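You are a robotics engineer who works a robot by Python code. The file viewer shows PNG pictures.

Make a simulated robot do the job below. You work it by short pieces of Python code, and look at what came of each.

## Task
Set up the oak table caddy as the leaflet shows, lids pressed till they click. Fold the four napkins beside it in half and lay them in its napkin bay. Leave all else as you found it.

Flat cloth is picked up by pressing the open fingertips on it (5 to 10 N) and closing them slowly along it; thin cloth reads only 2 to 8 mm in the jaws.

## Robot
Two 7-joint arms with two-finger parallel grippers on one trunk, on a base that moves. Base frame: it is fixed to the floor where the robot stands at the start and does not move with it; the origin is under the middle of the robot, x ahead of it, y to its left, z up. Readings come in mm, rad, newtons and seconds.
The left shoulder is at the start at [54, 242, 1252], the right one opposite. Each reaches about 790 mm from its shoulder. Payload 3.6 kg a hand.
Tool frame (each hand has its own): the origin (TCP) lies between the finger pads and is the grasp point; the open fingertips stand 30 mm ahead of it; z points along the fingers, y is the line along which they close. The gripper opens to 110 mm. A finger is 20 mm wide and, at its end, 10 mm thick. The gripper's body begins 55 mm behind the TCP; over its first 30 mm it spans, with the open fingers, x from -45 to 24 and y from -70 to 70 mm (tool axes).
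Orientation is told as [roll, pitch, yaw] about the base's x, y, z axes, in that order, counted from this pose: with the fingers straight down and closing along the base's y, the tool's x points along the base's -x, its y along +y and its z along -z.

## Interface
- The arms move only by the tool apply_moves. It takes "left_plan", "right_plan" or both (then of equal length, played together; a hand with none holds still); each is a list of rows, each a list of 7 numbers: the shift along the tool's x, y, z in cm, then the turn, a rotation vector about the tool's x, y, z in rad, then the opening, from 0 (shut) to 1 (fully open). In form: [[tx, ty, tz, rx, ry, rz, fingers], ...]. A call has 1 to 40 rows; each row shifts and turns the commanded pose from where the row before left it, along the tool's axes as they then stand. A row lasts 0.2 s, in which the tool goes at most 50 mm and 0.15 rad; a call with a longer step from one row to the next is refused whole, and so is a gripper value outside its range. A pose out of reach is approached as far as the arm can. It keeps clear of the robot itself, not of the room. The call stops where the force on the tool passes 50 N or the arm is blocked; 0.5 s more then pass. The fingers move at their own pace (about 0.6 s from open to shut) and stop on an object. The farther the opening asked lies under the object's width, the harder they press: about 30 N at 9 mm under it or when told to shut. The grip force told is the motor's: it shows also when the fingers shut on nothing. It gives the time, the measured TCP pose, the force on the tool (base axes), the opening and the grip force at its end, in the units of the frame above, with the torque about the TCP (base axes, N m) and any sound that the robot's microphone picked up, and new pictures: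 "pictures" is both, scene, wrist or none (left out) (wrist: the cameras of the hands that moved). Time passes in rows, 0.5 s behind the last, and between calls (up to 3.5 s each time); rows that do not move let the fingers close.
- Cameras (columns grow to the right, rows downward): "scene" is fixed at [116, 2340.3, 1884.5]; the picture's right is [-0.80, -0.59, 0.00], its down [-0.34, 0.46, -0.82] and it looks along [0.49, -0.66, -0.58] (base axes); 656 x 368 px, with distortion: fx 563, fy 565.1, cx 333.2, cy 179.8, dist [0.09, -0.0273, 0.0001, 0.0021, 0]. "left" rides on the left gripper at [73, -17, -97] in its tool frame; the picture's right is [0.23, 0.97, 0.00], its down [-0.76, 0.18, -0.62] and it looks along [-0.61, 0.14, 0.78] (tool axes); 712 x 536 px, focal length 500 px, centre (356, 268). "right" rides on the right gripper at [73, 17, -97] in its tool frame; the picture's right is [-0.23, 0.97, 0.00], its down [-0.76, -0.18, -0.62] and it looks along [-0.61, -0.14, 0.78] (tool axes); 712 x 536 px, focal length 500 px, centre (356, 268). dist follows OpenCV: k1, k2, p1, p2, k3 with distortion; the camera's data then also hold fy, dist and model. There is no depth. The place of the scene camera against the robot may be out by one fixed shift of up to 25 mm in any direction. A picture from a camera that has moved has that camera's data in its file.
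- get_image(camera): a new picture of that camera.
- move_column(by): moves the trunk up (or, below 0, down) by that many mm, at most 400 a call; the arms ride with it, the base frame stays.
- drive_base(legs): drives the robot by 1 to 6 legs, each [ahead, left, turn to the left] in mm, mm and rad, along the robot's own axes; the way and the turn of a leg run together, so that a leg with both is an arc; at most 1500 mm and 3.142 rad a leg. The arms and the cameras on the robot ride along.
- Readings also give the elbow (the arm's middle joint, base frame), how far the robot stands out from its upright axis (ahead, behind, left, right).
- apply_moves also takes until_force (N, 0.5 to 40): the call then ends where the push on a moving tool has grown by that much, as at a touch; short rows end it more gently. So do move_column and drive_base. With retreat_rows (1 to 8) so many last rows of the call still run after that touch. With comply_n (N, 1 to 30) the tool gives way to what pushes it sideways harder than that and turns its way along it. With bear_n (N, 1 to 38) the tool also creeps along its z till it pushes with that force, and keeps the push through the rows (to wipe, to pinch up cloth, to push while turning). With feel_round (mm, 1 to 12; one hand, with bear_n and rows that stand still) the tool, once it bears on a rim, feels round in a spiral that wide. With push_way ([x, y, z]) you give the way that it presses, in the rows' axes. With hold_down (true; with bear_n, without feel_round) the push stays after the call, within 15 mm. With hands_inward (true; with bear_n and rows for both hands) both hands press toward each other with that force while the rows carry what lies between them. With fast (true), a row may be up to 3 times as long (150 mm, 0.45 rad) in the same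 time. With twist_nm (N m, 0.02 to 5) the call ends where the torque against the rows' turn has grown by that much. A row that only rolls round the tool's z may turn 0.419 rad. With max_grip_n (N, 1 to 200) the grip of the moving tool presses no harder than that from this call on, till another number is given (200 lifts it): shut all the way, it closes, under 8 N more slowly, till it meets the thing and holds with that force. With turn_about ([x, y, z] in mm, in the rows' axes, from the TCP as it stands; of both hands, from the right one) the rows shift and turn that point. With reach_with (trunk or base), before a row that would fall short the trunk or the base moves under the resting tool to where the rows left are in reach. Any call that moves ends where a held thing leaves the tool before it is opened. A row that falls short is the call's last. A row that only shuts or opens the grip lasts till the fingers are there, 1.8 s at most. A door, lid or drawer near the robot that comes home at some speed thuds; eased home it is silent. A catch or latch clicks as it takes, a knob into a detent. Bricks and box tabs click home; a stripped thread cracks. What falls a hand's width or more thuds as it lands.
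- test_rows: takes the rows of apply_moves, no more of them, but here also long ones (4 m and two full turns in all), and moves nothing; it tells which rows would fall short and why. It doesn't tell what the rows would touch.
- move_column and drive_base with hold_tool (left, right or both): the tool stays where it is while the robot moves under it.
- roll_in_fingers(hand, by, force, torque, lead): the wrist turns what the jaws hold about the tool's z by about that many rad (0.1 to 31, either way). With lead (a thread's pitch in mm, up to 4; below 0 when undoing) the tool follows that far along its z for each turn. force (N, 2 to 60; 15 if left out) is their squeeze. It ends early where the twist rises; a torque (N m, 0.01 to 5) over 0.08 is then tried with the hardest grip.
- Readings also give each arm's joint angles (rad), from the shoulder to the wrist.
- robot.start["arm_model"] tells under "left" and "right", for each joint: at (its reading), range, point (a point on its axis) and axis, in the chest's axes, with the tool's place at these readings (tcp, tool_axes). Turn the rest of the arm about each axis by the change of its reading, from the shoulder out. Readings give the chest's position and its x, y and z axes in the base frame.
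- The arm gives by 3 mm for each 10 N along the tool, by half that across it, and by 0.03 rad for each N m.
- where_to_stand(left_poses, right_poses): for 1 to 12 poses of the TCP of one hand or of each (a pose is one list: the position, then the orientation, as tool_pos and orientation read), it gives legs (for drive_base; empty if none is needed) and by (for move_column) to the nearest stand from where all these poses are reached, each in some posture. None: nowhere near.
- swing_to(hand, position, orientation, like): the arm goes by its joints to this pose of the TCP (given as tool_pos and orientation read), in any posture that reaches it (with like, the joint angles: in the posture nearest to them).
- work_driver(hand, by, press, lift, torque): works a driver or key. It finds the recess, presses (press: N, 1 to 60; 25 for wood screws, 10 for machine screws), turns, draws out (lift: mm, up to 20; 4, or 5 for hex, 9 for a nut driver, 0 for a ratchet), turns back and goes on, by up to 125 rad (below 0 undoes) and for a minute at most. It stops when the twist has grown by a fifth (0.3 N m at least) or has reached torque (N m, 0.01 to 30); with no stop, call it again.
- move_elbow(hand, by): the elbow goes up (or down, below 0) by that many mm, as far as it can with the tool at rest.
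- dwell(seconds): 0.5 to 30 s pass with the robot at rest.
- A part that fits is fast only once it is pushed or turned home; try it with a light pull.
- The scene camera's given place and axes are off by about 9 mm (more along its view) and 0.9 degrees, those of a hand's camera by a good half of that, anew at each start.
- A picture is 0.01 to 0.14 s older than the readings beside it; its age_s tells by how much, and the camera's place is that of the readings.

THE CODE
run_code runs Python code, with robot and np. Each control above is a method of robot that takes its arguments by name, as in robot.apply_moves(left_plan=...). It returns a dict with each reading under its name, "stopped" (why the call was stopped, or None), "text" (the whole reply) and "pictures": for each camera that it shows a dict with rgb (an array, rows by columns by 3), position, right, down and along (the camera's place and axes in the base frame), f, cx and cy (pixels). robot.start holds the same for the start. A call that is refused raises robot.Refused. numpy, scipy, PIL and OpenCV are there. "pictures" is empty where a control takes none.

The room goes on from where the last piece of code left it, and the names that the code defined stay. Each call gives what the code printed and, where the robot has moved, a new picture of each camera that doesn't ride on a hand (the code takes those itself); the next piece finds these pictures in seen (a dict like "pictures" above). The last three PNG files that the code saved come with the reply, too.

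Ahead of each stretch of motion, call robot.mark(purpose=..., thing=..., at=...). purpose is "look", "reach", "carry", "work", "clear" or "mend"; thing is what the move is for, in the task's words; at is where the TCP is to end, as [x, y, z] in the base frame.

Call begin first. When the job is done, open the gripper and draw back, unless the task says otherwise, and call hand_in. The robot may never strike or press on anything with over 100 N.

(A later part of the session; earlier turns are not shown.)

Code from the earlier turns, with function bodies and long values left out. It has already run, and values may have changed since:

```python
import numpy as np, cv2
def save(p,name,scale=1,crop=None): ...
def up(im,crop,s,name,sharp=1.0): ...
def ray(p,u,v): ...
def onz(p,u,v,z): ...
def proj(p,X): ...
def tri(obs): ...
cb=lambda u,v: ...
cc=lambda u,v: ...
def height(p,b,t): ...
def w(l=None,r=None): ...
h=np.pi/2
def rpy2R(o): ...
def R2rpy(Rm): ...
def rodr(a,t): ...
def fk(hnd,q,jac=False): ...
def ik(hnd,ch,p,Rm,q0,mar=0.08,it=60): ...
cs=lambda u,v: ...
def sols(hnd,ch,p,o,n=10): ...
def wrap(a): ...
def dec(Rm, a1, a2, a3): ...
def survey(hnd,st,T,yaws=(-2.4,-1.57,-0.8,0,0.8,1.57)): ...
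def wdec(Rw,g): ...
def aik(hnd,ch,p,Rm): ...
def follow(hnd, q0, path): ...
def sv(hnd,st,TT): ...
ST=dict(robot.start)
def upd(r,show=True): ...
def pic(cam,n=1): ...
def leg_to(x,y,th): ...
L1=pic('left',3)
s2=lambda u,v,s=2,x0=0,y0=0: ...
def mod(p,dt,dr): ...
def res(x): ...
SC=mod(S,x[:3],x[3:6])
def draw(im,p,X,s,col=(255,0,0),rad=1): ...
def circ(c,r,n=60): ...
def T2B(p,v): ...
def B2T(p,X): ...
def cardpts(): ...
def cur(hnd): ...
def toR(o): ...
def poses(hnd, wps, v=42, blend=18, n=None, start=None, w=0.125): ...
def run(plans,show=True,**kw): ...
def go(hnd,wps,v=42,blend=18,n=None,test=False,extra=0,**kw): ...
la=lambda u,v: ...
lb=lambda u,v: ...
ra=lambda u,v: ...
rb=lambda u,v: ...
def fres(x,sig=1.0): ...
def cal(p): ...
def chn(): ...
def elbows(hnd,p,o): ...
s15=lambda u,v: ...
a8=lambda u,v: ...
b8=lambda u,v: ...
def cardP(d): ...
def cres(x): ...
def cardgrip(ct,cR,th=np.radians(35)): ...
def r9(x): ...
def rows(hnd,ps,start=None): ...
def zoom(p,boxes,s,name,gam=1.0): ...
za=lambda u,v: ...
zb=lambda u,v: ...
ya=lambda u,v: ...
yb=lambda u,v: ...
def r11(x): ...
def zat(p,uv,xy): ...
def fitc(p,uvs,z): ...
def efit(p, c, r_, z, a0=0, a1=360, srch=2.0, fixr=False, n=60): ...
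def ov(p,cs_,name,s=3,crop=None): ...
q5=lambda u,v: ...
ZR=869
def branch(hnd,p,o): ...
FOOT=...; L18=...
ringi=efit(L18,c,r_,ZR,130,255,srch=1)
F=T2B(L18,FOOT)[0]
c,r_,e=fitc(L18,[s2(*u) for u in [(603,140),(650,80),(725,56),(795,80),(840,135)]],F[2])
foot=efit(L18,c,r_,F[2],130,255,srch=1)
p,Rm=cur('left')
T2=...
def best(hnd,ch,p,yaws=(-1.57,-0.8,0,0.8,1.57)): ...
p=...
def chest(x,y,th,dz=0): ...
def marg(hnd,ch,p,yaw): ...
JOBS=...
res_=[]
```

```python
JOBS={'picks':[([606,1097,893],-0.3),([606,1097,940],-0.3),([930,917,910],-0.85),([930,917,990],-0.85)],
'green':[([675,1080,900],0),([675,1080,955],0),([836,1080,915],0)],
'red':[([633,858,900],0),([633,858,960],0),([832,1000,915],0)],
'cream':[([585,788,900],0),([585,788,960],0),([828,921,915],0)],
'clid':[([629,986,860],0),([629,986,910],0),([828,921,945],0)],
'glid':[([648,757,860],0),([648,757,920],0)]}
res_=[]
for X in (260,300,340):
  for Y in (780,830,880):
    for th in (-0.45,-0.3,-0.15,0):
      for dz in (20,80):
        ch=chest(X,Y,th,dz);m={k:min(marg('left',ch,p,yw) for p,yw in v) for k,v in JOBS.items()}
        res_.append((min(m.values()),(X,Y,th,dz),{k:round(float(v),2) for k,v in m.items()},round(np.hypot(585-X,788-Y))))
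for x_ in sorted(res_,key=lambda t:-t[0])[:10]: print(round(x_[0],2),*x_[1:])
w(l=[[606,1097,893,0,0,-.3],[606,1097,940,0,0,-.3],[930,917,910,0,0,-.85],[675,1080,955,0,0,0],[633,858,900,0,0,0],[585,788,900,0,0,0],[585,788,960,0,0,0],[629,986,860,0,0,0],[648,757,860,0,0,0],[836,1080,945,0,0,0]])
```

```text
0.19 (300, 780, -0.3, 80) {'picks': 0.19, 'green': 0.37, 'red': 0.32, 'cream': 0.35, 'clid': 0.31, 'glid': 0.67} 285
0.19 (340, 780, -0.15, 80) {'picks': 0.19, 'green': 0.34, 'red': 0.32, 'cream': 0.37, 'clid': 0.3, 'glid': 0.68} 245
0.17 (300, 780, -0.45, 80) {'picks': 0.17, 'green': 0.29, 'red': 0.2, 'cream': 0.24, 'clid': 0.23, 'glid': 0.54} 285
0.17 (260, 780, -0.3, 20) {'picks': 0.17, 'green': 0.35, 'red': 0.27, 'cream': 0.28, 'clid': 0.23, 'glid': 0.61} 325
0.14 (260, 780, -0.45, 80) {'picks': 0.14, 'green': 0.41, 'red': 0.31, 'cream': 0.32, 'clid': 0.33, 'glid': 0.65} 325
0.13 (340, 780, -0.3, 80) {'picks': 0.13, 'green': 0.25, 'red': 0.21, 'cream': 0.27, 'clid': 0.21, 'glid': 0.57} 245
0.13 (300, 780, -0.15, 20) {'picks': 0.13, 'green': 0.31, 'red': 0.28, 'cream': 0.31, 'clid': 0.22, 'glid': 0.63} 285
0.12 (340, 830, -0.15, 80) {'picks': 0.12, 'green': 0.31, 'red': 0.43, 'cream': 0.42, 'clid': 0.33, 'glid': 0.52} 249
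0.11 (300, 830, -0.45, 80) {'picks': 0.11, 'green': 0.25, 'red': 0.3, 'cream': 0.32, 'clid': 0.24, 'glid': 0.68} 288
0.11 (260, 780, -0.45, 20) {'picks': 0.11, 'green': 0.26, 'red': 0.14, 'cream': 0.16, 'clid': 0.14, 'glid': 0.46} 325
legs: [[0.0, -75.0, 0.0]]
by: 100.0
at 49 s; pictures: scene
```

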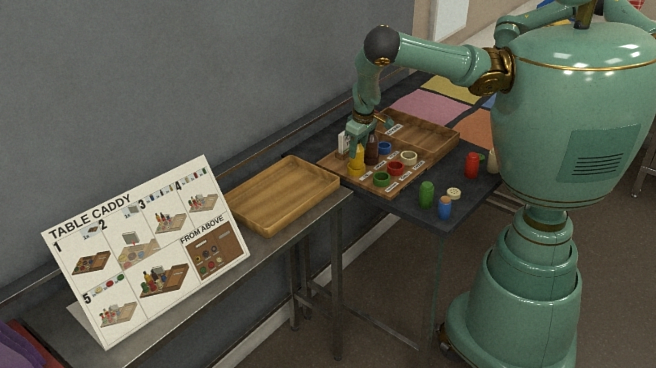

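```python
p,Rm=cur('left')
robot.mark(purpose='clear',thing='oil bottle',at=(p+[0,0,100]).round().tolist())
r=run({'left':[[0,0,0,0,0,0,62/110]]},show=False)
r=upd(robot.move_column(by=100),False);print(r['stopped'],ST['left_tool_pos'],ST['left_orientation'],ST['left_joint angles'],ST['chest position'],ST['chest axes'])
assert ST['left_tool_pos'][2]>1025
L19=cal(pic('left',2));save(L19,'a.png',1.5)
robot.mark(purpose='reach',thing='picks',at=[606,1097,893])
r=upd(robot.drive_base(legs=[leg_to(285,770,-0.35)]))
L20=cal(pic('left',2));R20=cal(pic('right',2));save(L20,'l.png',1);save(R20,'r.png',1)
```

```text
None [935.9, 1073.9, 1038.1] [0.007, -0.141, 0.0] [0.086, 2.096, -0.969, 2.1, 1.62, -0.567, 1.306] [401.2, 833.1, 1333.8] [[0.7061, -0.7065, -0.0489], [0.7073, 0.7069, -0.0003], [0.0348, -0.0344, 0.9988]]
t=54.1 stopped=None
   left_tool_pos: [685.3, 1204.8, 1039.0]
   left_orientation: [0.005, -0.141, 0.435]
   left_contact_force: [0.2, 0.4, 0.0]
   left_torque: [-0.04, 0.03, 0.0]
   left_width: 61.7
   left_grasp_force: 0.1
   left_joint angles: [0.087, 2.098, -0.969, 2.101, 1.62, -0.567, 1.306]
   right_tool_pos: [680.1, 647.4, 1109.4]
   right_orientation: [-0.005, -0.002, -0.352]
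   right_contact_force: [0.2, 0.1, -0.1]
   right_torque: [-0.01, 0.03, 0.0]
   right_width: 109.9
   right_grasp_force: 0.0
   right_joint angles: [1.871, 0.075, -1.977, 1.597, -1.717, 1.412, -2.124]
   robot x, y, heading: [281.7, 767.5, -0.349]
   chest position: [301.1, 762.1, 1334.0]
at 54 s; pictures: scene, a.png, l.png, r.png
```

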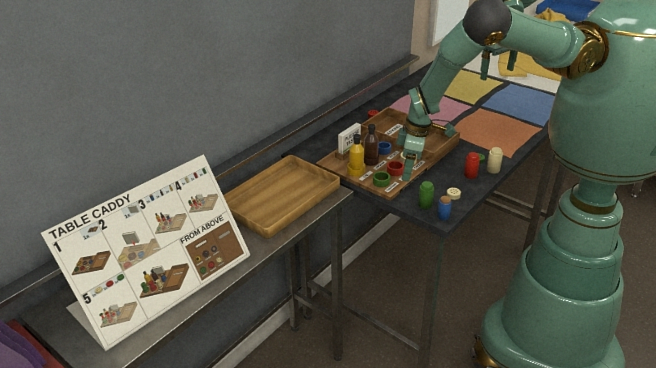

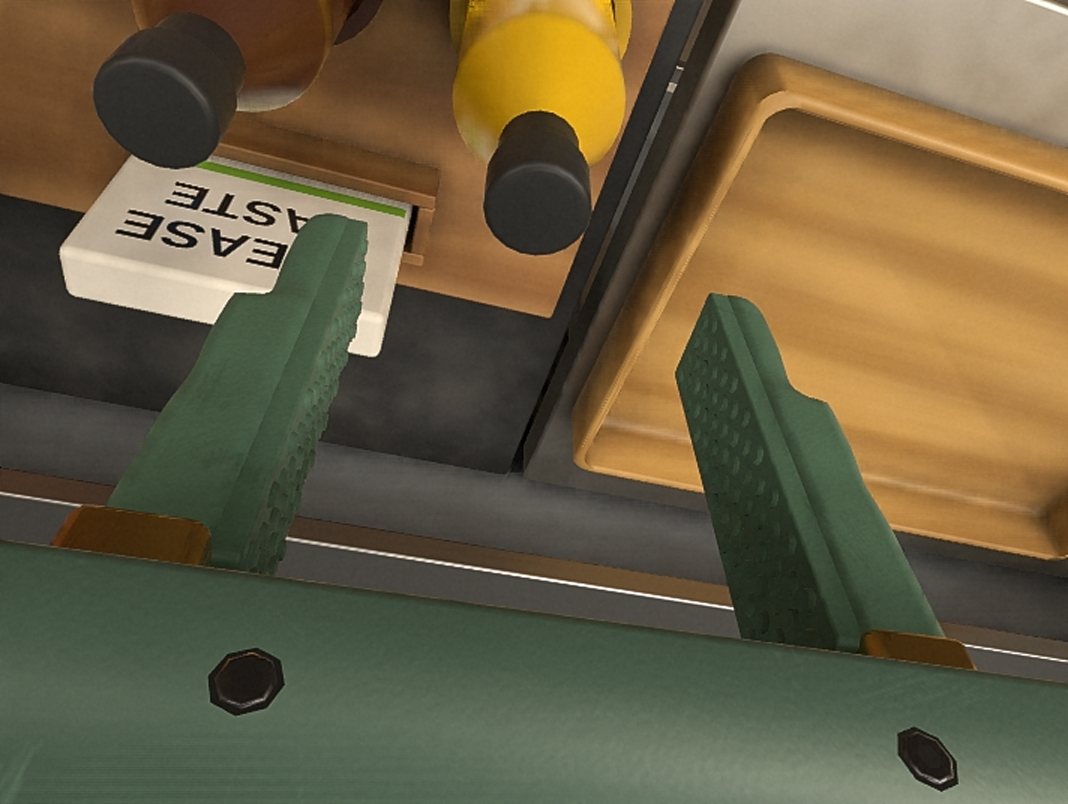

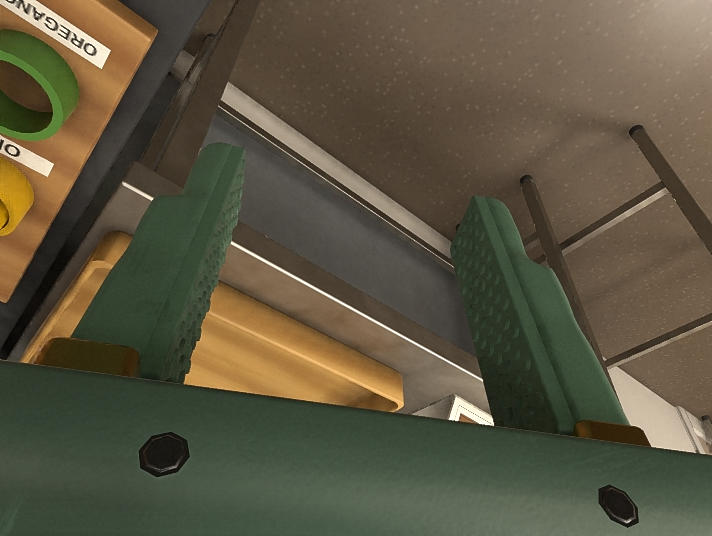

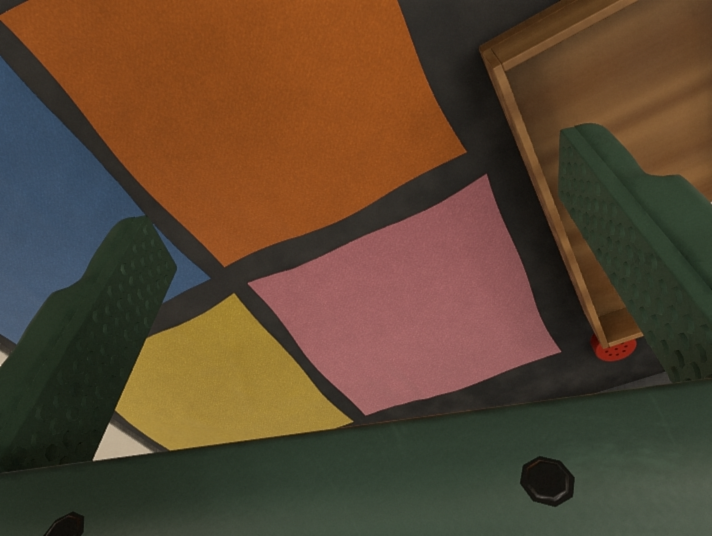

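```python
c1=cal(L1)
for z in (890,894,898): print(z,'picks',fitc(c1,[s2(*u) for u in [(1166,385),(1200,330),(1240,321),(1269,355),(1245,405),(1200,417)]],z))
print('picks base',fitc(c1,[s2(*u) for u in [(1096,300),(1100,270),(1150,236),(1185,245)]],827))
print('green base',fitc(c1,[s2(*u) for u in [(966,450),(980,412),(1030,393),(1070,412)]],827))
print('red base',fitc(c1,[s2(*u) for u in [(385,160),(430,139),(480,160),(502,215),(495,250)]],827))
for z in (906,910,914): print(z,'red top',fitc(c1,[s2(*u) for u in [(319,295),(345,252),(385,246),(435,275),(448,310),(425,350),(385,359),(335,335)]],z))
for z in (842,846): print(z,'clid',fitc(c1,[s2(*u) for u in [(755,290),(775,243),(820,228),(865,248),(881,290),(860,333),(815,346),(770,328)]],z),'glid',onz(c1,*s2(111,203),z))
wps=[([615,1110,985],-0.4,62),([606,1097,945],-0.6),([606,1097,893],-0.6),([610,1095,990],-0.6),([850,930,990],-0.85),([930,917,960],-0.85),([930,917,910],-0.85)]
go('left',wps,test=True)
```

```text
890 picks (array([ 608.7, 1104.4]), np.float64(16.146473589115224), np.float64(1.5222485270392472))
894 picks (array([ 607. , 1101.7]), np.float64(15.904747137279507), np.float64(1.4994591709622966))
898 picks (array([ 605.4, 1098.9]), np.float64(15.663020685592643), np.float64(1.4766698150178712))
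picks base (array([ 609. , 1103.1]), np.float64(16.86582150554843), np.float64(0.1775469169802193))
green base (array([ 680.4, 1087.8]), np.float64(20.975019625267677), np.float64(0.33497311863838064))
red base (array([638.8, 859.7]), np.float64(21.85317299822208), np.float64(1.0080779189031013))
906 red top (array([635.5, 861.1]), np.float64(17.14907925332006), np.float64(0.7786529708816232))
910 red top (array([633.3, 862.1]), np.float64(16.87598939074536), np.float64(0.766253341209655))
914 red top (array([631.1, 863. ]), np.float64(16.602899528206276), np.float64(0.7538537114841333))
842 clid (array([631.9, 988.9]), np.float64(21.531888047352172), np.float64(1.0086590149721282)) glid [655.1 760.2 842. ]
846 clid (array([630.2, 988. ]), np.float64(21.258628494559517), np.float64(0.9958582001570662)) glid [653.1 762.2 846. ]
every row is in reach
at 54 s; pictures: scene
```

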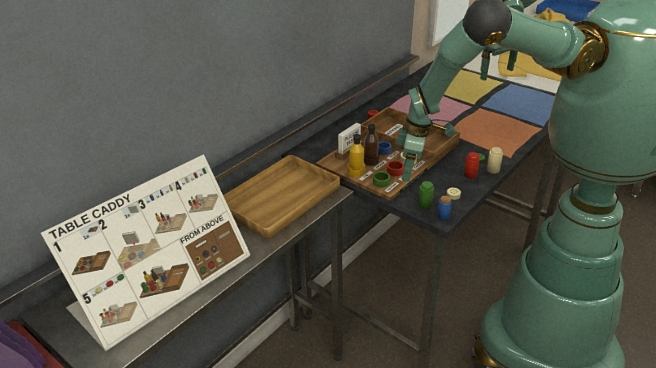

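```python
robot.mark(purpose='reach',thing='picks',at=[609,1103,890])
r=go('left',[([618,1118,985],-0.4,62),([607,1103,950],-0.55)],v=40)
L21=cal(pic('left',3));save(L21,'l.png',2)
```

```text
t=56.6 rows=10 stopped=None
   left [606.2, 1102.0, 950.2] [0.005, -0.002, -0.552] F [0.0, 0.1, 0.3] T [-0.01, 0.0, 0.0] w 61.7 g 0.0 q [-0.1, 1.8, -0.9, 2.3, 1.1, -0.8, 1.0] el [531.0, 1265.0, 1367.0]
   > left joints allow a turn about the tool's z of: [5.934, -2.094]
at 57 s; pictures: scene, l.png
```

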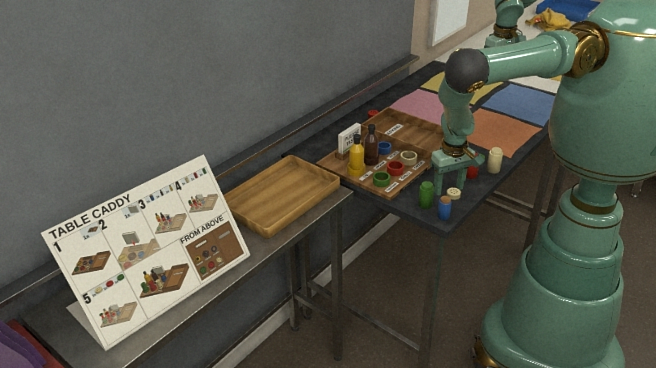

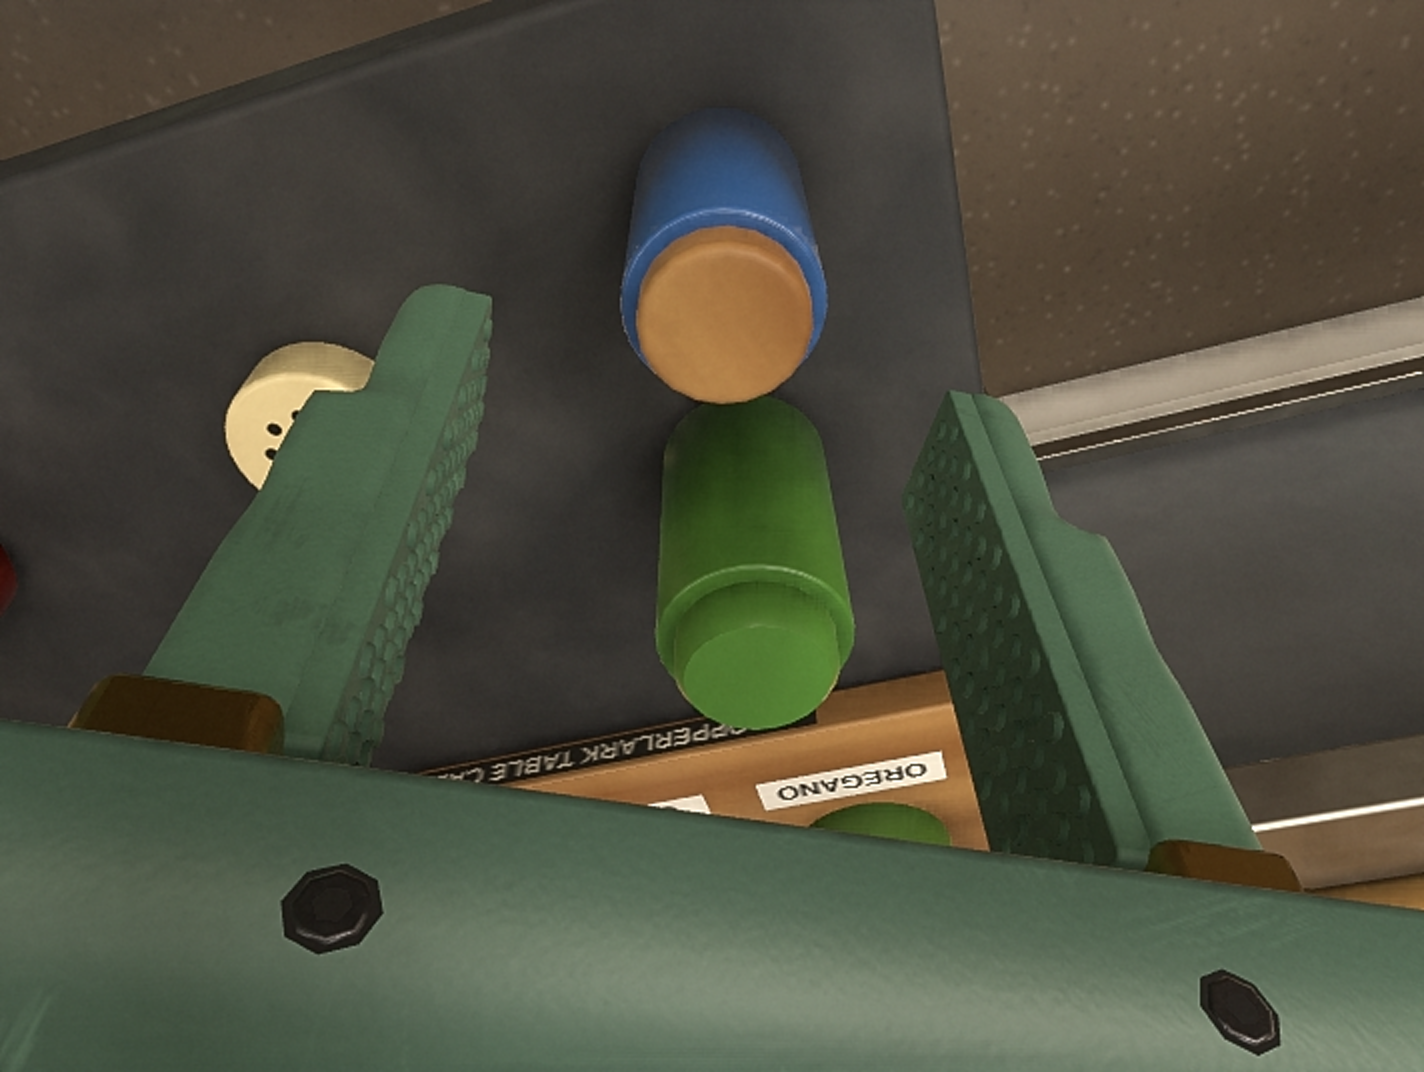

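```python
def cfit(p,uv,z,**k):
    c,r_,e=fitc(p,[s2(*u) for u in uv],z)
    X=np.array([onz(p,*s2(*u),z) for u in uv])[:,:2]-c;m=np.arctan2(*(X/np.linalg.norm(X,axis=1)[:,None]).sum(0)[::-1]);a=wrap(np.arctan2(X[:,1],X[:,0])-m)
    o=efit(p,c,r_,z,np.degrees(m+a.min()),np.degrees(m+a.max()),srch=1,**k);return o[0],o[1],o[2]
for z in (824,827,830): print(z,'pbase',cfit(L21,[(640,165),(665,125),(720,106),(770,120),(798,160)],z),'gbase',cfit(L21,[(664,445),(690,408),(790,405),(820,440)],z))
for z in (880,884,888): print(z,'pshoulder',cfit(L21,[(635,355),(621,300),(650,235),(722,206),(800,235),(828,300),(817,348)],z))
for z in (890,894,898): print(z,'ptop',cfit(L21,[(637,320),(660,378),(725,403),(790,376),(812,320)],z))
for z in (894,898,902): print(z,'gshoulder',cfit(L21,[(672,678),(655,635),(685,585),(755,563),(825,585),(855,635),(843,672)],z))
for z in (906,910,914): print(z,'gtop',cfit(L21,[(682,675),(705,638),(760,626),(820,642),(838,675),(815,715),(760,729),(705,715)],z))
```

```text
824 pbase (array([ 611.8, 1102.8,  824. ]), 18.62, 0.06) gbase (array([ 684. , 1085.8,  824. ]), 21.89, 0.13)
827 pbase (array([ 610.8, 1103.1,  827. ]), 18.37, 0.05) gbase (array([ 681.9, 1086.4,  827. ]), 21.57, 0.12)
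830 pbase (array([ 609.7, 1103.4,  830. ]), 18.12, 0.05) gbase (array([ 679.9, 1086.9,  830. ]), 21.27, 0.12)
880 pshoulder (array([ 612.6, 1102.6,  880. ]), 18.79, 0.14)
884 pshoulder (array([ 610.8, 1103.2,  884. ]), 18.34, 0.14)
888 pshoulder (array([ 608.9, 1103.7,  888. ]), 17.89, 0.14)
890 ptop (array([ 611.2, 1103.1,  890. ]), 15.37, 0.09)
894 ptop (array([ 609.2, 1103.7,  894. ]), 14.98, 0.09)
898 ptop (array([ 607.3, 1104.2,  898. ]), 14.58, 0.09)
894 gshoulder (array([ 681.8, 1086.5,  894. ]), 21.43, 0.09)
898 gshoulder (array([ 677.9, 1087.5,  898. ]), 20.87, 0.09)
902 gshoulder (array([ 674.1, 1088.5,  902. ]), 20.32, 0.09)
906 gtop (array([ 681.6, 1086.6,  906. ]), 15.42, 0.16)
910 gtop (array([ 677.4, 1087.7,  910. ]), 15.0, 0.2)
914 gtop (array([ 673.3, 1088.8,  914. ]), 14.56, 0.16)
at 57 s; pictures: none, as the robot has not moved
```

```python
r=go('left',[([610.8,1103.1,928],-0.55),([610.8,1103.1,890],-0.55)],v=25,blend=8)
r=run({'left':[[0,0,0,0,0,0,0.0]]})
L22=cal(pic('left',2));save(L22,'a.png',1.5)
if 32<ST['left_width']<40:
    FOOT=B2T(L22,[610.8,1103.1,827])[0];print(FOOT)
    robot.mark(purpose='carry',thing='picks',at=[930,917,907])
    wps=[([613,1095,975],-0.55),([700,1000,985],-0.65),([880,915,975],-0.85),([930,917,962],-0.85),([930,917,943],-0.85)]
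    go('left',wps,test=True)
    r=go('left',wps,v=38,blend=16)
    L23=cal(pic('left',3));save(L23,'l.png',2)
```

```text
t=57.9 rows=5 stopped=None
   left [611.1, 1103.8, 889.8] [-0.004, 0.002, -0.549] F [0.1, 0.2, 0.0] T [-0.02, 0.02, 0.01] w 61.7 g 0.0 q [-0.1, 1.5, -0.9, 2.1, 1.1, -0.9, 0.9] el [523.0, 1269.0, 1301.0]
   > left joints allow a turn about the tool's z of: [3.84, -2.094]
t=59.0 rows=1 stopped=None
   left [611.1, 1103.9, 889.6] [-0.005, 0.002, -0.549] F [0.0, 0.1, 0.7] T [-0.03, 0.0, 0.0] w 34.3 g 30.2 q [-0.1, 1.5, -0.9, 2.1, 1.1, -0.9, 0.9] el [523.0, 1269.0, 1301.0]
   > left joints allow a turn about the tool's z of: [3.84, -2.094]
[-0.3 -0.5 62.6]
every row is in reach
t=62.5 rows=15 stopped=None
   left [930.0, 916.8, 943.5] [0.002, 0.0, -0.85] F [0.1, 0.0, -0.5] T [0.01, 0.0, 0.0] w 34.3 g 30.3 q [0.9, 0.5, -0.7, 0.9, 1.4, -1.8, 0.2] el [666.0, 1031.0, 1171.0]
   > left joints allow a turn about the tool's z of: [3.142, -2.793]
at 62 s; pictures: scene, a.png, l.png
```

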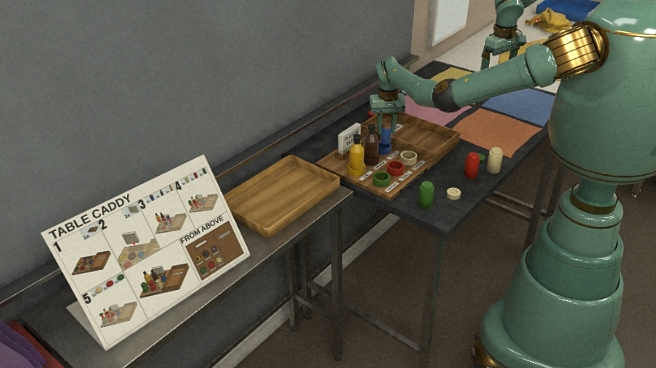

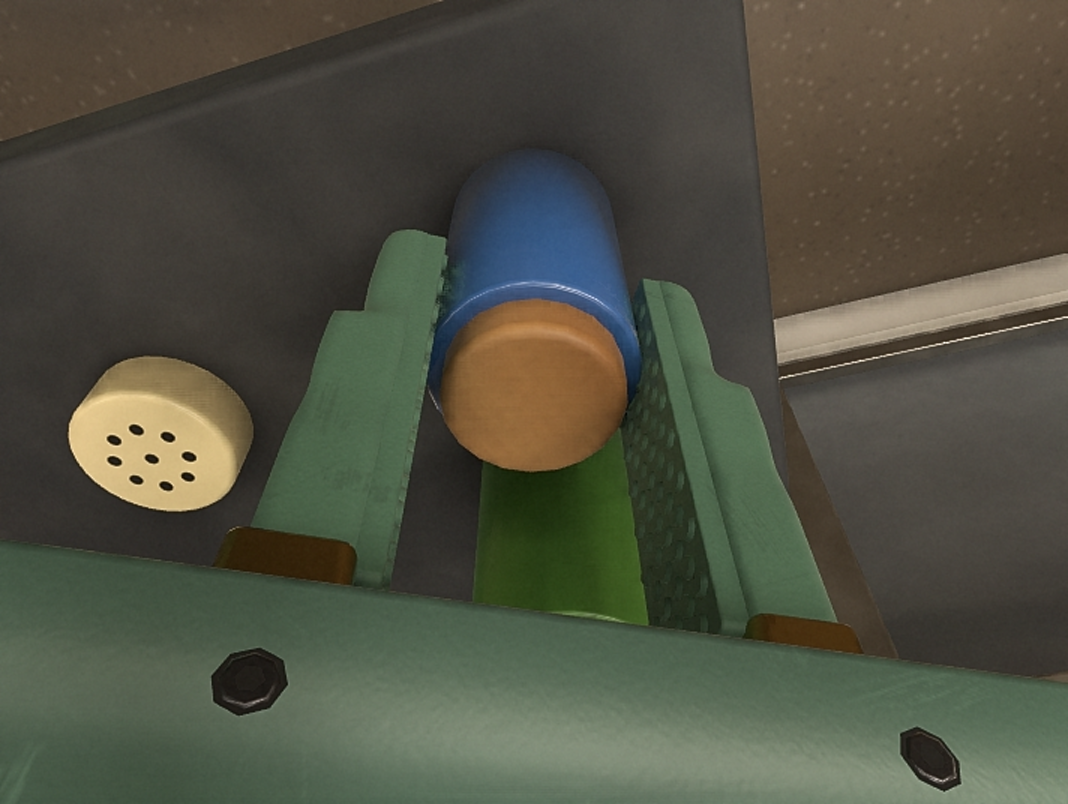

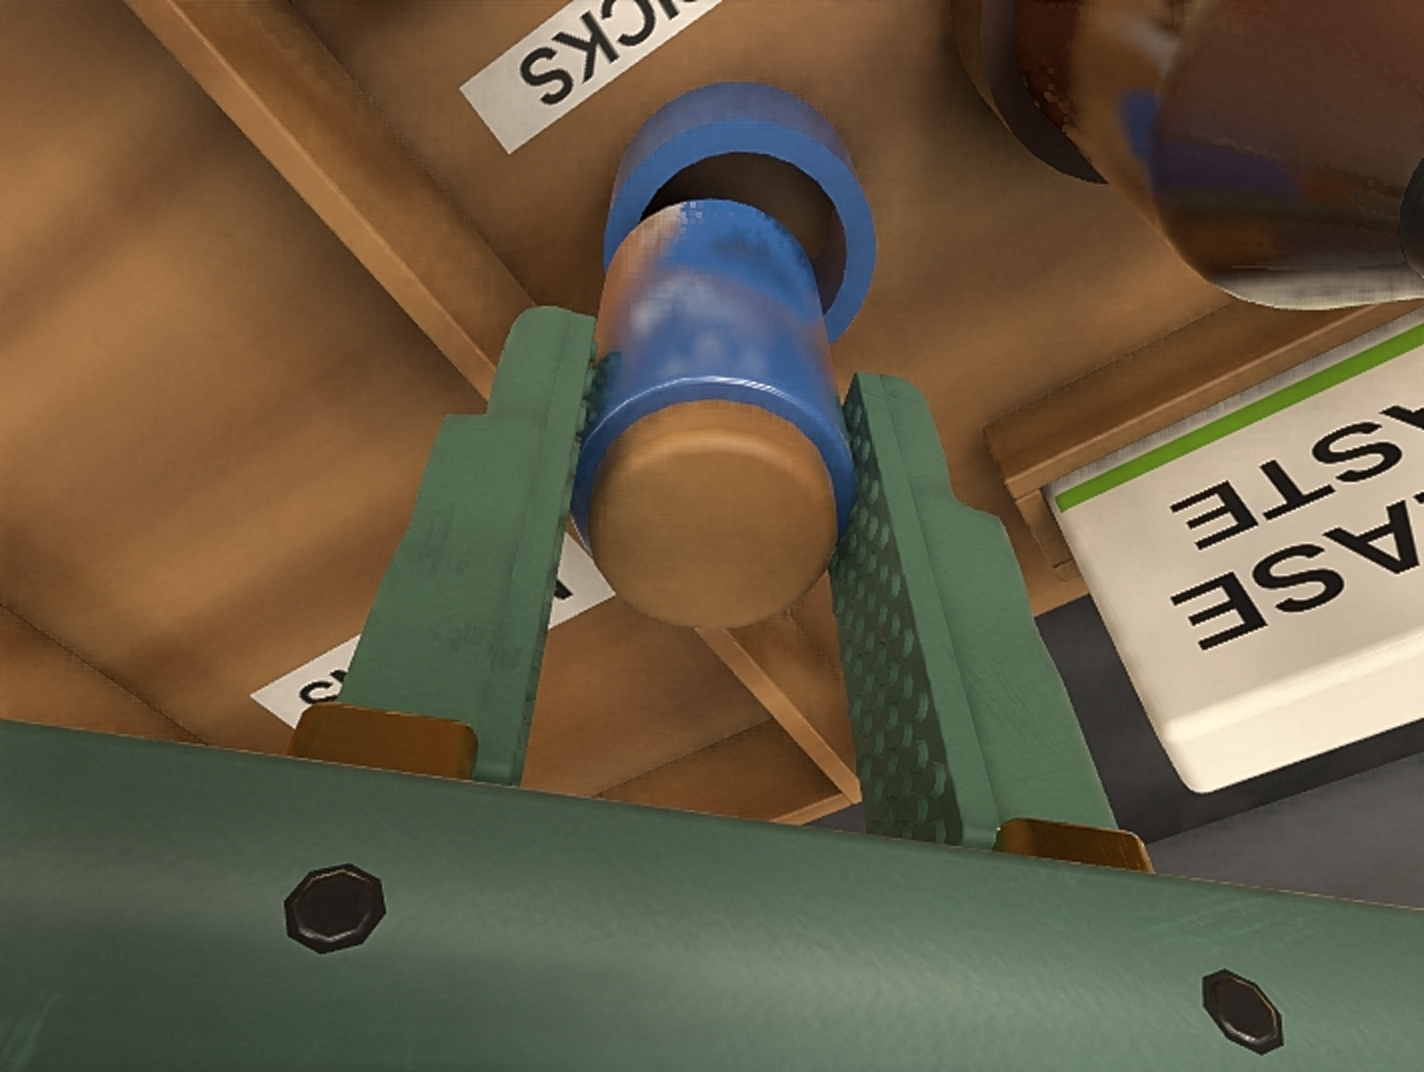

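```python
for z in (866,869,872):
    print(z,'outer',cfit(L23,[(606,235),(650,155),(740,119),(830,155),(877,245),(862,305),(836,340)],z),'inner',cfit(L23,[(641,215),(675,172),(740,152),(810,178),(847,245),(830,305)],z))
print('floor',cfit(L23,[(625,150),(670,102),(740,81),(810,105),(850,155)],843.5))
F=T2B(L23,FOOT)[0];print(F)
for dz in (0,3):
    print(cfit(L23,[(610,265),(645,217),(710,198),(775,218),(812,265)],F[2]+dz),cfit(L23,[(575,490),(610,420),(715,375),(820,420),(853,490)],F[2]+57+dz))
```

```text
866 outer (array([932.5, 921.3, 866. ]), 25.01, 0.05) inner (array([932.5, 921.4, 866. ]), 19.52, 0.05)
869 outer (array([931.4, 922. , 869. ]), 24.58, 0.05) inner (array([931.4, 922.1, 869. ]), 19.18, 0.05)
872 outer (array([930.3, 922.6, 872. ]), 24.14, 0.05) inner (array([930.3, 922.8, 872. ]), 18.85, 0.05)
floor (array([931.9, 921.5, 843.5]), 24.71, 0.04)
[929.9 916.3 880.9]
(array([930.5, 915.9, 880.9]), 18.54, 0.05) (array([930.6, 915.6, 937.9]), 17.81, 0.14)
(array([929.4, 916.8, 883.9]), 18.2, 0.05) (array([928.8, 916.9, 940.9]), 17.3, 0.15)
at 62 s; pictures: none, as the robot has not moved
```

```python
p,Rm=cur('left')
r=go('left',[(p+[1.9,5.3,-7],Rm),(p+[1.9,5.3,-44],Rm)],v=8,blend=2,until_force=5)
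print('foot z',(cur('left')[0]+cur('left')[1]@FOOT))
```

```text
t=64.8 rows=8 stopped=stopped in row 7 (left hand): the force on the tool changed by as much as was asked; the commanded pose now lies on the row's line, as far along as the tool got
   left [931.8, 922.0, 909.7] [0.003, 0.0, -0.848] F [-0.3, 0.2, -0.2] T [-0.02, -0.05, 0.0] w 34.3 g 30.1 q [0.9, 0.5, -0.7, 0.7, 1.3, -1.7, 0.1] el [666.0, 1017.0, 1167.0]
   > left joints allow a turn about the tool's z of: [2.967, -2.967]
   > stopped in row 7 (left hand): the force on the tool changed by as much as was asked; the commanded pose now lies on the row's line, as far along as the tool got
foot z [931.7 921.6 847.1]
at 65 s; pictures: scene
```

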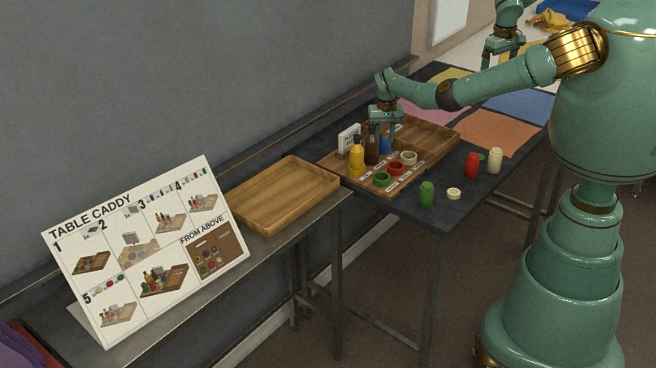

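```python
L24=cal(pic('left',2))
robot.mark(purpose='clear',thing='picks',at=[930,920,975])
r=run({'left':[[0,0,0,0,0,0,56/110]]})
L25=cal(pic('left',2))
save(np.hstack([L24['rgb'][:400,200:560],L25['rgb'][:400,200:560]]),'l.png',2)
```

```text
t=65.5 rows=1 stopped=None
   left [931.9, 921.9, 909.2] [0.003, 0.0, -0.848] F [0.1, 0.1, 0.1] T [-0.01, 0.0, 0.0] w 56.4 g 0.0 q [0.9, 0.5, -0.7, 0.7, 1.3, -1.7, 0.1] el [666.0, 1016.0, 1167.0]
   > left joints allow a turn about the tool's z of: [2.967, -2.967]
at 65 s; pictures: scene, l.png
```

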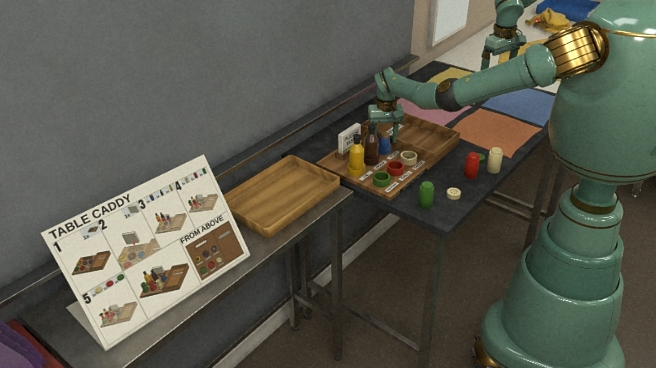

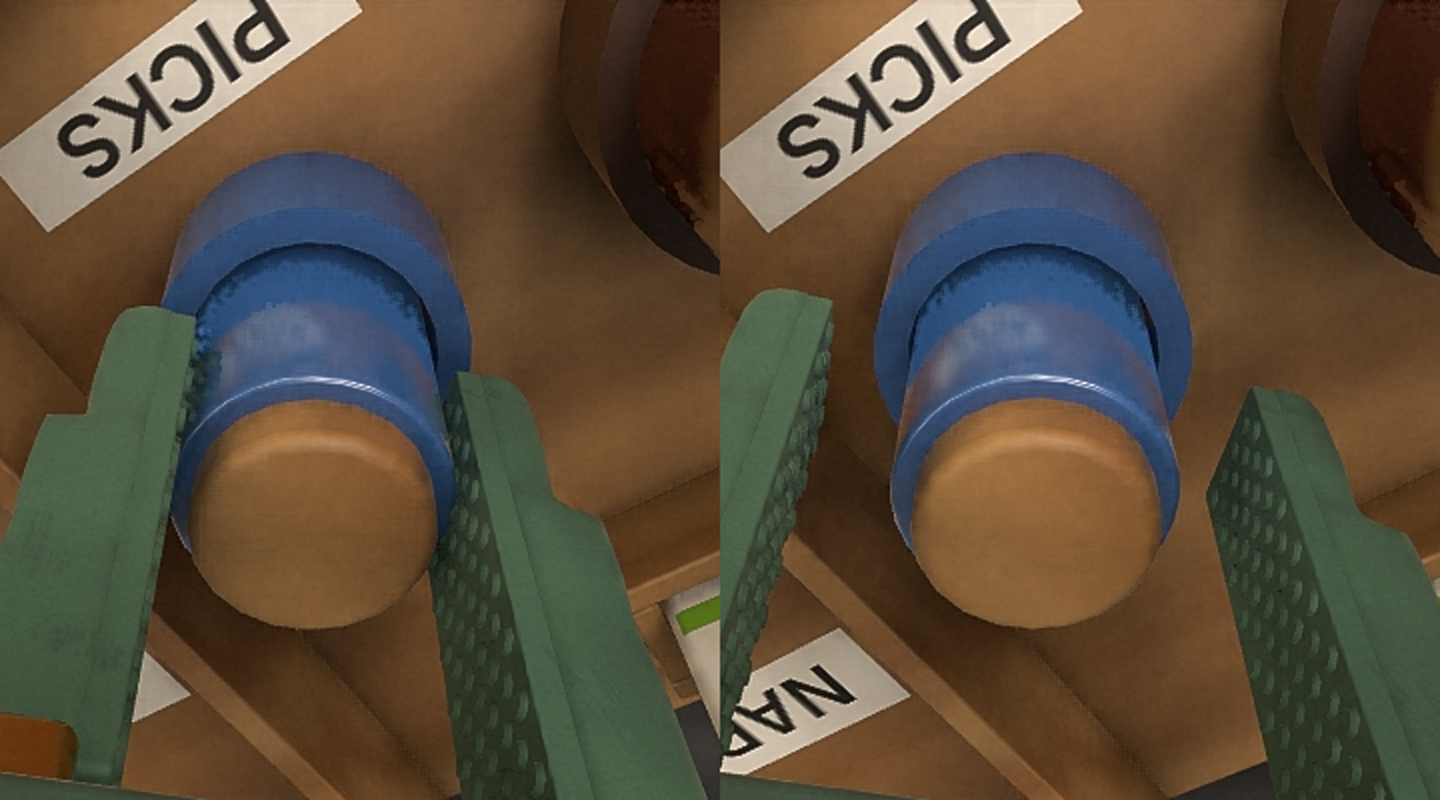

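```python
print(fitc(c1,[s2(*u) for u in [(2,35),(25,85),(80,122),(125,112),(146,70),(125,20)]],906),onz(SC,*cb(1253,540),829))
def go2(wl,wr,v=42,blend=18,test=False,n=None,extra=0,**kw):
    if n is None: n=max(len(poses('left',wl,v,blend)),len(poses('right',wr,v,blend)))
    pl={'left':rows('left',poses('left',wl,v,blend,n)),'right':rows('right',poses('right',wr,v,blend,n))}
    for k in pl: pl[k]+=[[0]*6+[pl[k][-1][6]]]*extra
    if test: print(robot.test_rows(left_plan=pl['left'],right_plan=pl['right'])['text']);return
    return run(pl,**kw)
p,Rm=cur('left')
wl=[(p+[-5,0,70],-0.85),([750,860,985],-0.6,66),([588,792,968],-0.5)];wr=[([620,440,1090],-0.35)]
go2(wl+[([590,790,897],-0.5),([590,790,975],-0.5),([830,922,975],-0.3),([830,922,915],-0.3)],wr,test=True)
```

```text
(array([587.2, 789.2]), np.float64(15.807714843349668), np.float64(0.7710176826181421)) [586.5 777.9 829. ]
every row is in reach
at 65 s; pictures: scene
```

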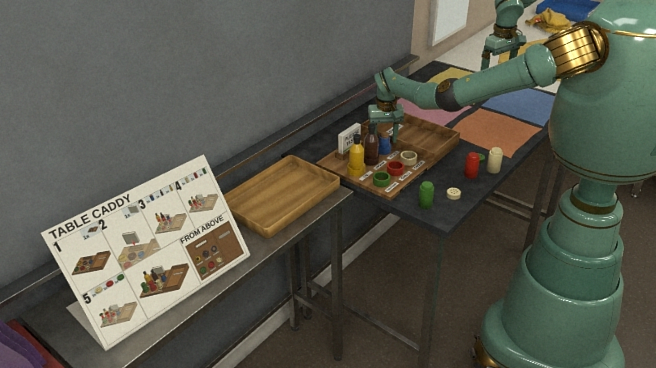

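```python
robot.mark(purpose='reach',thing='cheese shaker',at=[588,790,897])
r=go2(wl,wr,v=40)
L26=cal(pic('left',3));R26=cal(pic('right',3));save(L26,'l.png',2);save(R26,'r.png',1)
```

```text
t=69.1 rows=13 stopped=None
   left [587.9, 792.5, 968.7] [0.0, 0.0, -0.501] F [0.1, 0.2, 0.0] T [-0.02, 0.01, 0.01] w 65.7 g 0.1 q [0.6, 0.6, -1.2, 2.2, 1.6, -2.3, 2.0] el [600.0, 1078.0, 1110.0]
   right [619.2, 440.4, 1090.9] [-0.002, 0.002, -0.351] F [0.1, 0.2, 0.0] T [-0.03, 0.01, 0.01] w 109.9 g 0.0 q [2.0, 0.7, -2.2, 1.9, -1.8, 1.3, -2.4] el [413.0, 279.0, 1404.0]
   > left joints allow a turn about the tool's z of: [5.061, -0.873]
   > right joints allow a turn about the tool's z of: [5.934, -0.524]
at 69 s; pictures: scene, l.png, r.png
```

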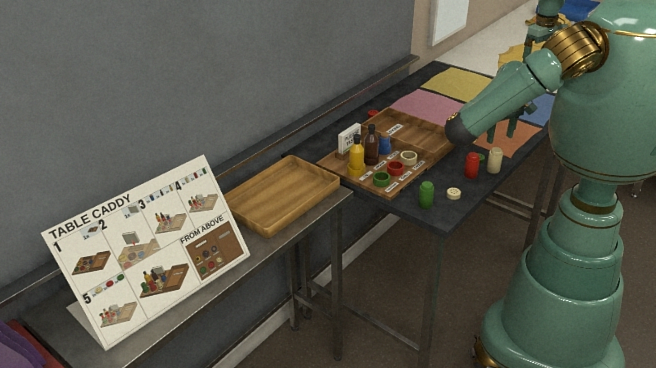

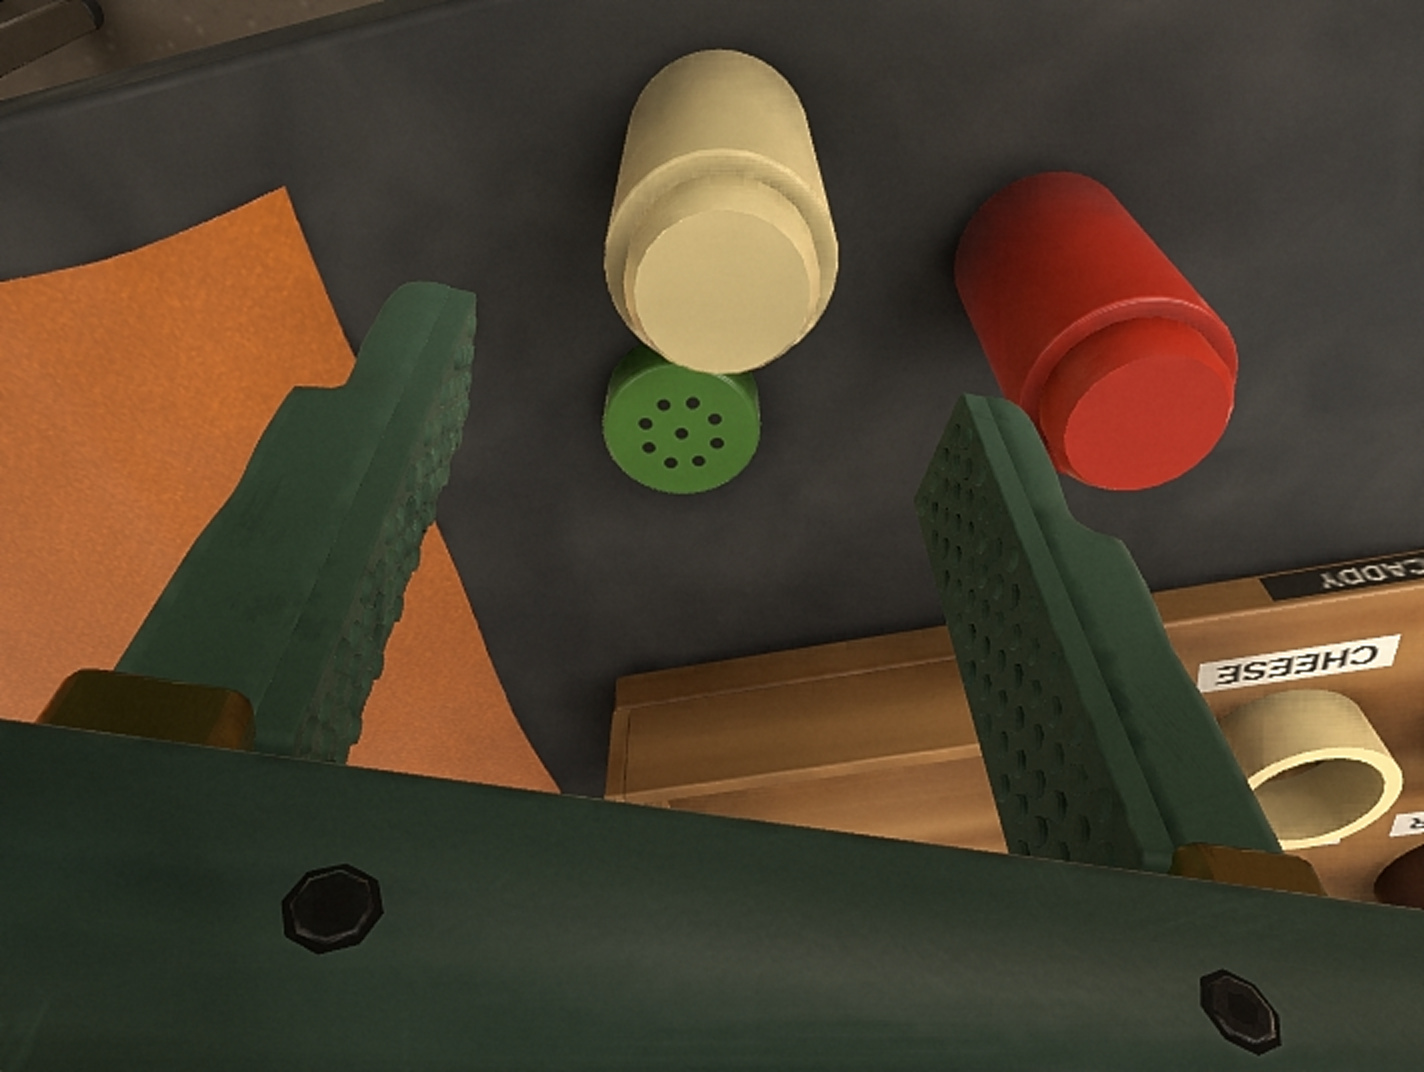

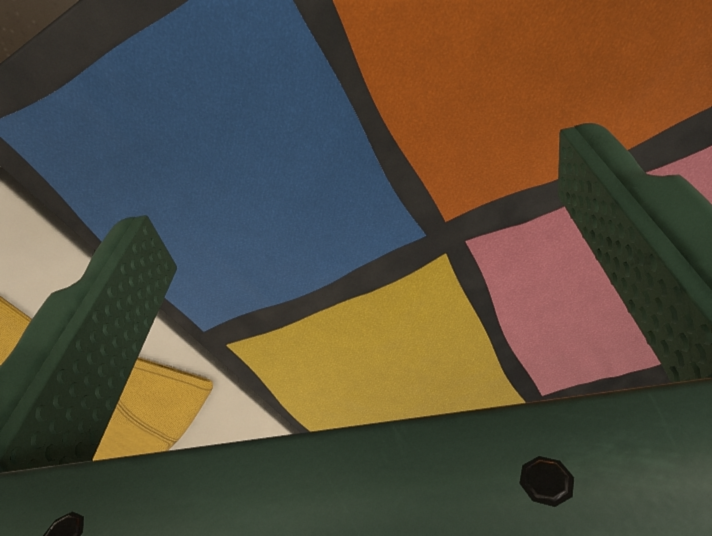

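```python
for z in (827,830): print(z,'cbase',cfit(L26,[(632,115),(660,70),(718,49),(775,68),(805,110)],z),'rbase',cfit(L26,[(958,290),(960,235),(1000,190),(1060,171),(1100,183)],z))
for z in (894,897): print(z,'cshoulder',cfit(L26,[(620,315),(604,260),(640,180),(720,148),(805,180),(839,260),(822,318)],z))
for z in (906,909): print(z,'ctop',cfit(L26,[(634,290),(660,232),(722,210),(790,232),(814,290),(790,348),(725,373),(660,348)],z),'rtop',cfit(L26,[(1064,440),(1090,382),(1160,353),(1215,370),(1230,410),(1195,465),(1130,490),(1085,480)],z))
for z in (842,845,848): print(z,'glid',cfit(L26,[(602,425),(625,472),(682,493),(738,472),(761,425)],z),onz(L26,*s2(681.5,433),z))
print(tri([(L26,*s2(681.5,433)),(c1,*s2(111,203))]),tri([(L22,*s15(151.5,459)),(c1,*s2(818.5,292))]))
```

```text
827 cbase (array([587.6, 794.5, 827. ]), 21.47, 0.05) rbase (array([635.5, 865.1, 827. ]), 21.36, 0.07)
830 cbase (array([586.7, 794.7, 830. ]), 21.19, 0.04) rbase (array([634. , 864.4, 830. ]), 21.1, 0.07)
894 cshoulder (array([587.8, 794.4, 894. ]), 21.22, 0.09)
897 cshoulder (array([586.6, 794.7, 897. ]), 20.85, 0.09)
906 ctop (array([587.8, 794.4, 906. ]), 15.19, 0.09) rtop (array([635.3, 864.7, 906. ]), 15.15, 0.1)
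909 ctop (array([586.5, 794.8, 909. ]), 14.91, 0.09) rtop (array([633.1, 863.7, 909. ]), 14.87, 0.1)
842 glid (array([650.6, 766.6, 842. ]), 20.81, 0.05) [651.6 766.4 842. ]
845 glid (array([648.7, 767.2, 845. ]), 20.53, 0.05) [649.8 767.  845. ]
848 glid (array([646.9, 767.9, 848. ]), 20.25, 0.05) [647.9 767.7 848. ]
(array([645.8, 768.4, 855.7]), [2.3, 2.3]) (array([633.3, 989.5, 842.4]), [0.9, 0.9])
at 69 s; pictures: none, as the robot has not moved
```

```python
def pick_carry(xy,zg,yaw,wps,name,wlo,whi,at,zb=828):
    global FOOT
    p,_=cur('left')
    r=go('left',[([xy[0],xy[1],p[2]-22],yaw),([xy[0],xy[1],zg],yaw)],v=28,blend=8)
    assert np.linalg.norm(cur('left')[0]-[xy[0],xy[1],zg])<3
    r=run({'left':[[0,0,0,0,0,0,0.0]]})
    a=cal(pic('left',2));save(a,'a.png',1)
    assert wlo<ST['left_width']<whi
    FOOT=B2T(a,[xy[0],xy[1],zb])[0];print('foot',FOOT)
    robot.mark(purpose='carry',thing=name,at=at)
    t=robot.test_rows(left_plan=rows('left',poses('left',wps,38,16)))['text'];print(t);assert 'every row' in t
    r=go('left',wps,v=38,blend=16)
    b=cal(pic('left',3));save(b,'l.png',2);return a,b
L27,L28=pick_carry([587.4,794.5],894,-0.5,[([592,792,965],-0.5),([740,815,970],-0.4),([828,923,968],-0.3),([828,923,948],-0.3)],'cheese shaker',37,45,[828,923,911])
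```

```text
t=70.5 rows=5 stopped=None
   left [587.7, 794.9, 893.9] [-0.002, 0.0, -0.501] F [0.0, -0.2, 0.3] T [0.02, -0.01, 0.01] w 65.7 g 0.0 q [0.4, 0.6, -1.1, 2.0, 1.3, -2.0, 1.7] el [560.0, 1083.0, 1083.0]
   > left joints allow a turn about the tool's z of: [4.887, -1.92]
t=71.3 rows=1 stopped=None
   left [587.3, 795.3, 893.8] [0.0, 0.0, -0.501] F [0.3, -0.1, 0.0] T [0.02, 0.04, 0.0] w 40.9 g 29.8 q [0.4, 0.6, -1.1, 2.1, 1.3, -2.0, 1.7] el [560.0, 1084.0, 1083.0]
   > left joints allow a turn about the tool's z of: [4.887, -1.92]
foot [-0.5 -0.7 65.8]
every row is in reach
t=74.3 rows=13 stopped=None
   left [828.4, 922.5, 947.7] [-0.002, 0.003, -0.297] F [-0.1, 0.0, -1.0] T [0.01, 0.0, 0.01] w 40.9 g 30.3 q [0.6, 0.8, -0.7, 1.5, 1.6, -2.0, 1.2] el [615.0, 1118.0, 1148.0]
   > left joints allow a turn about the tool's z of: [4.014, -1.745]
at 74 s; pictures: scene, a.png, l.png
```

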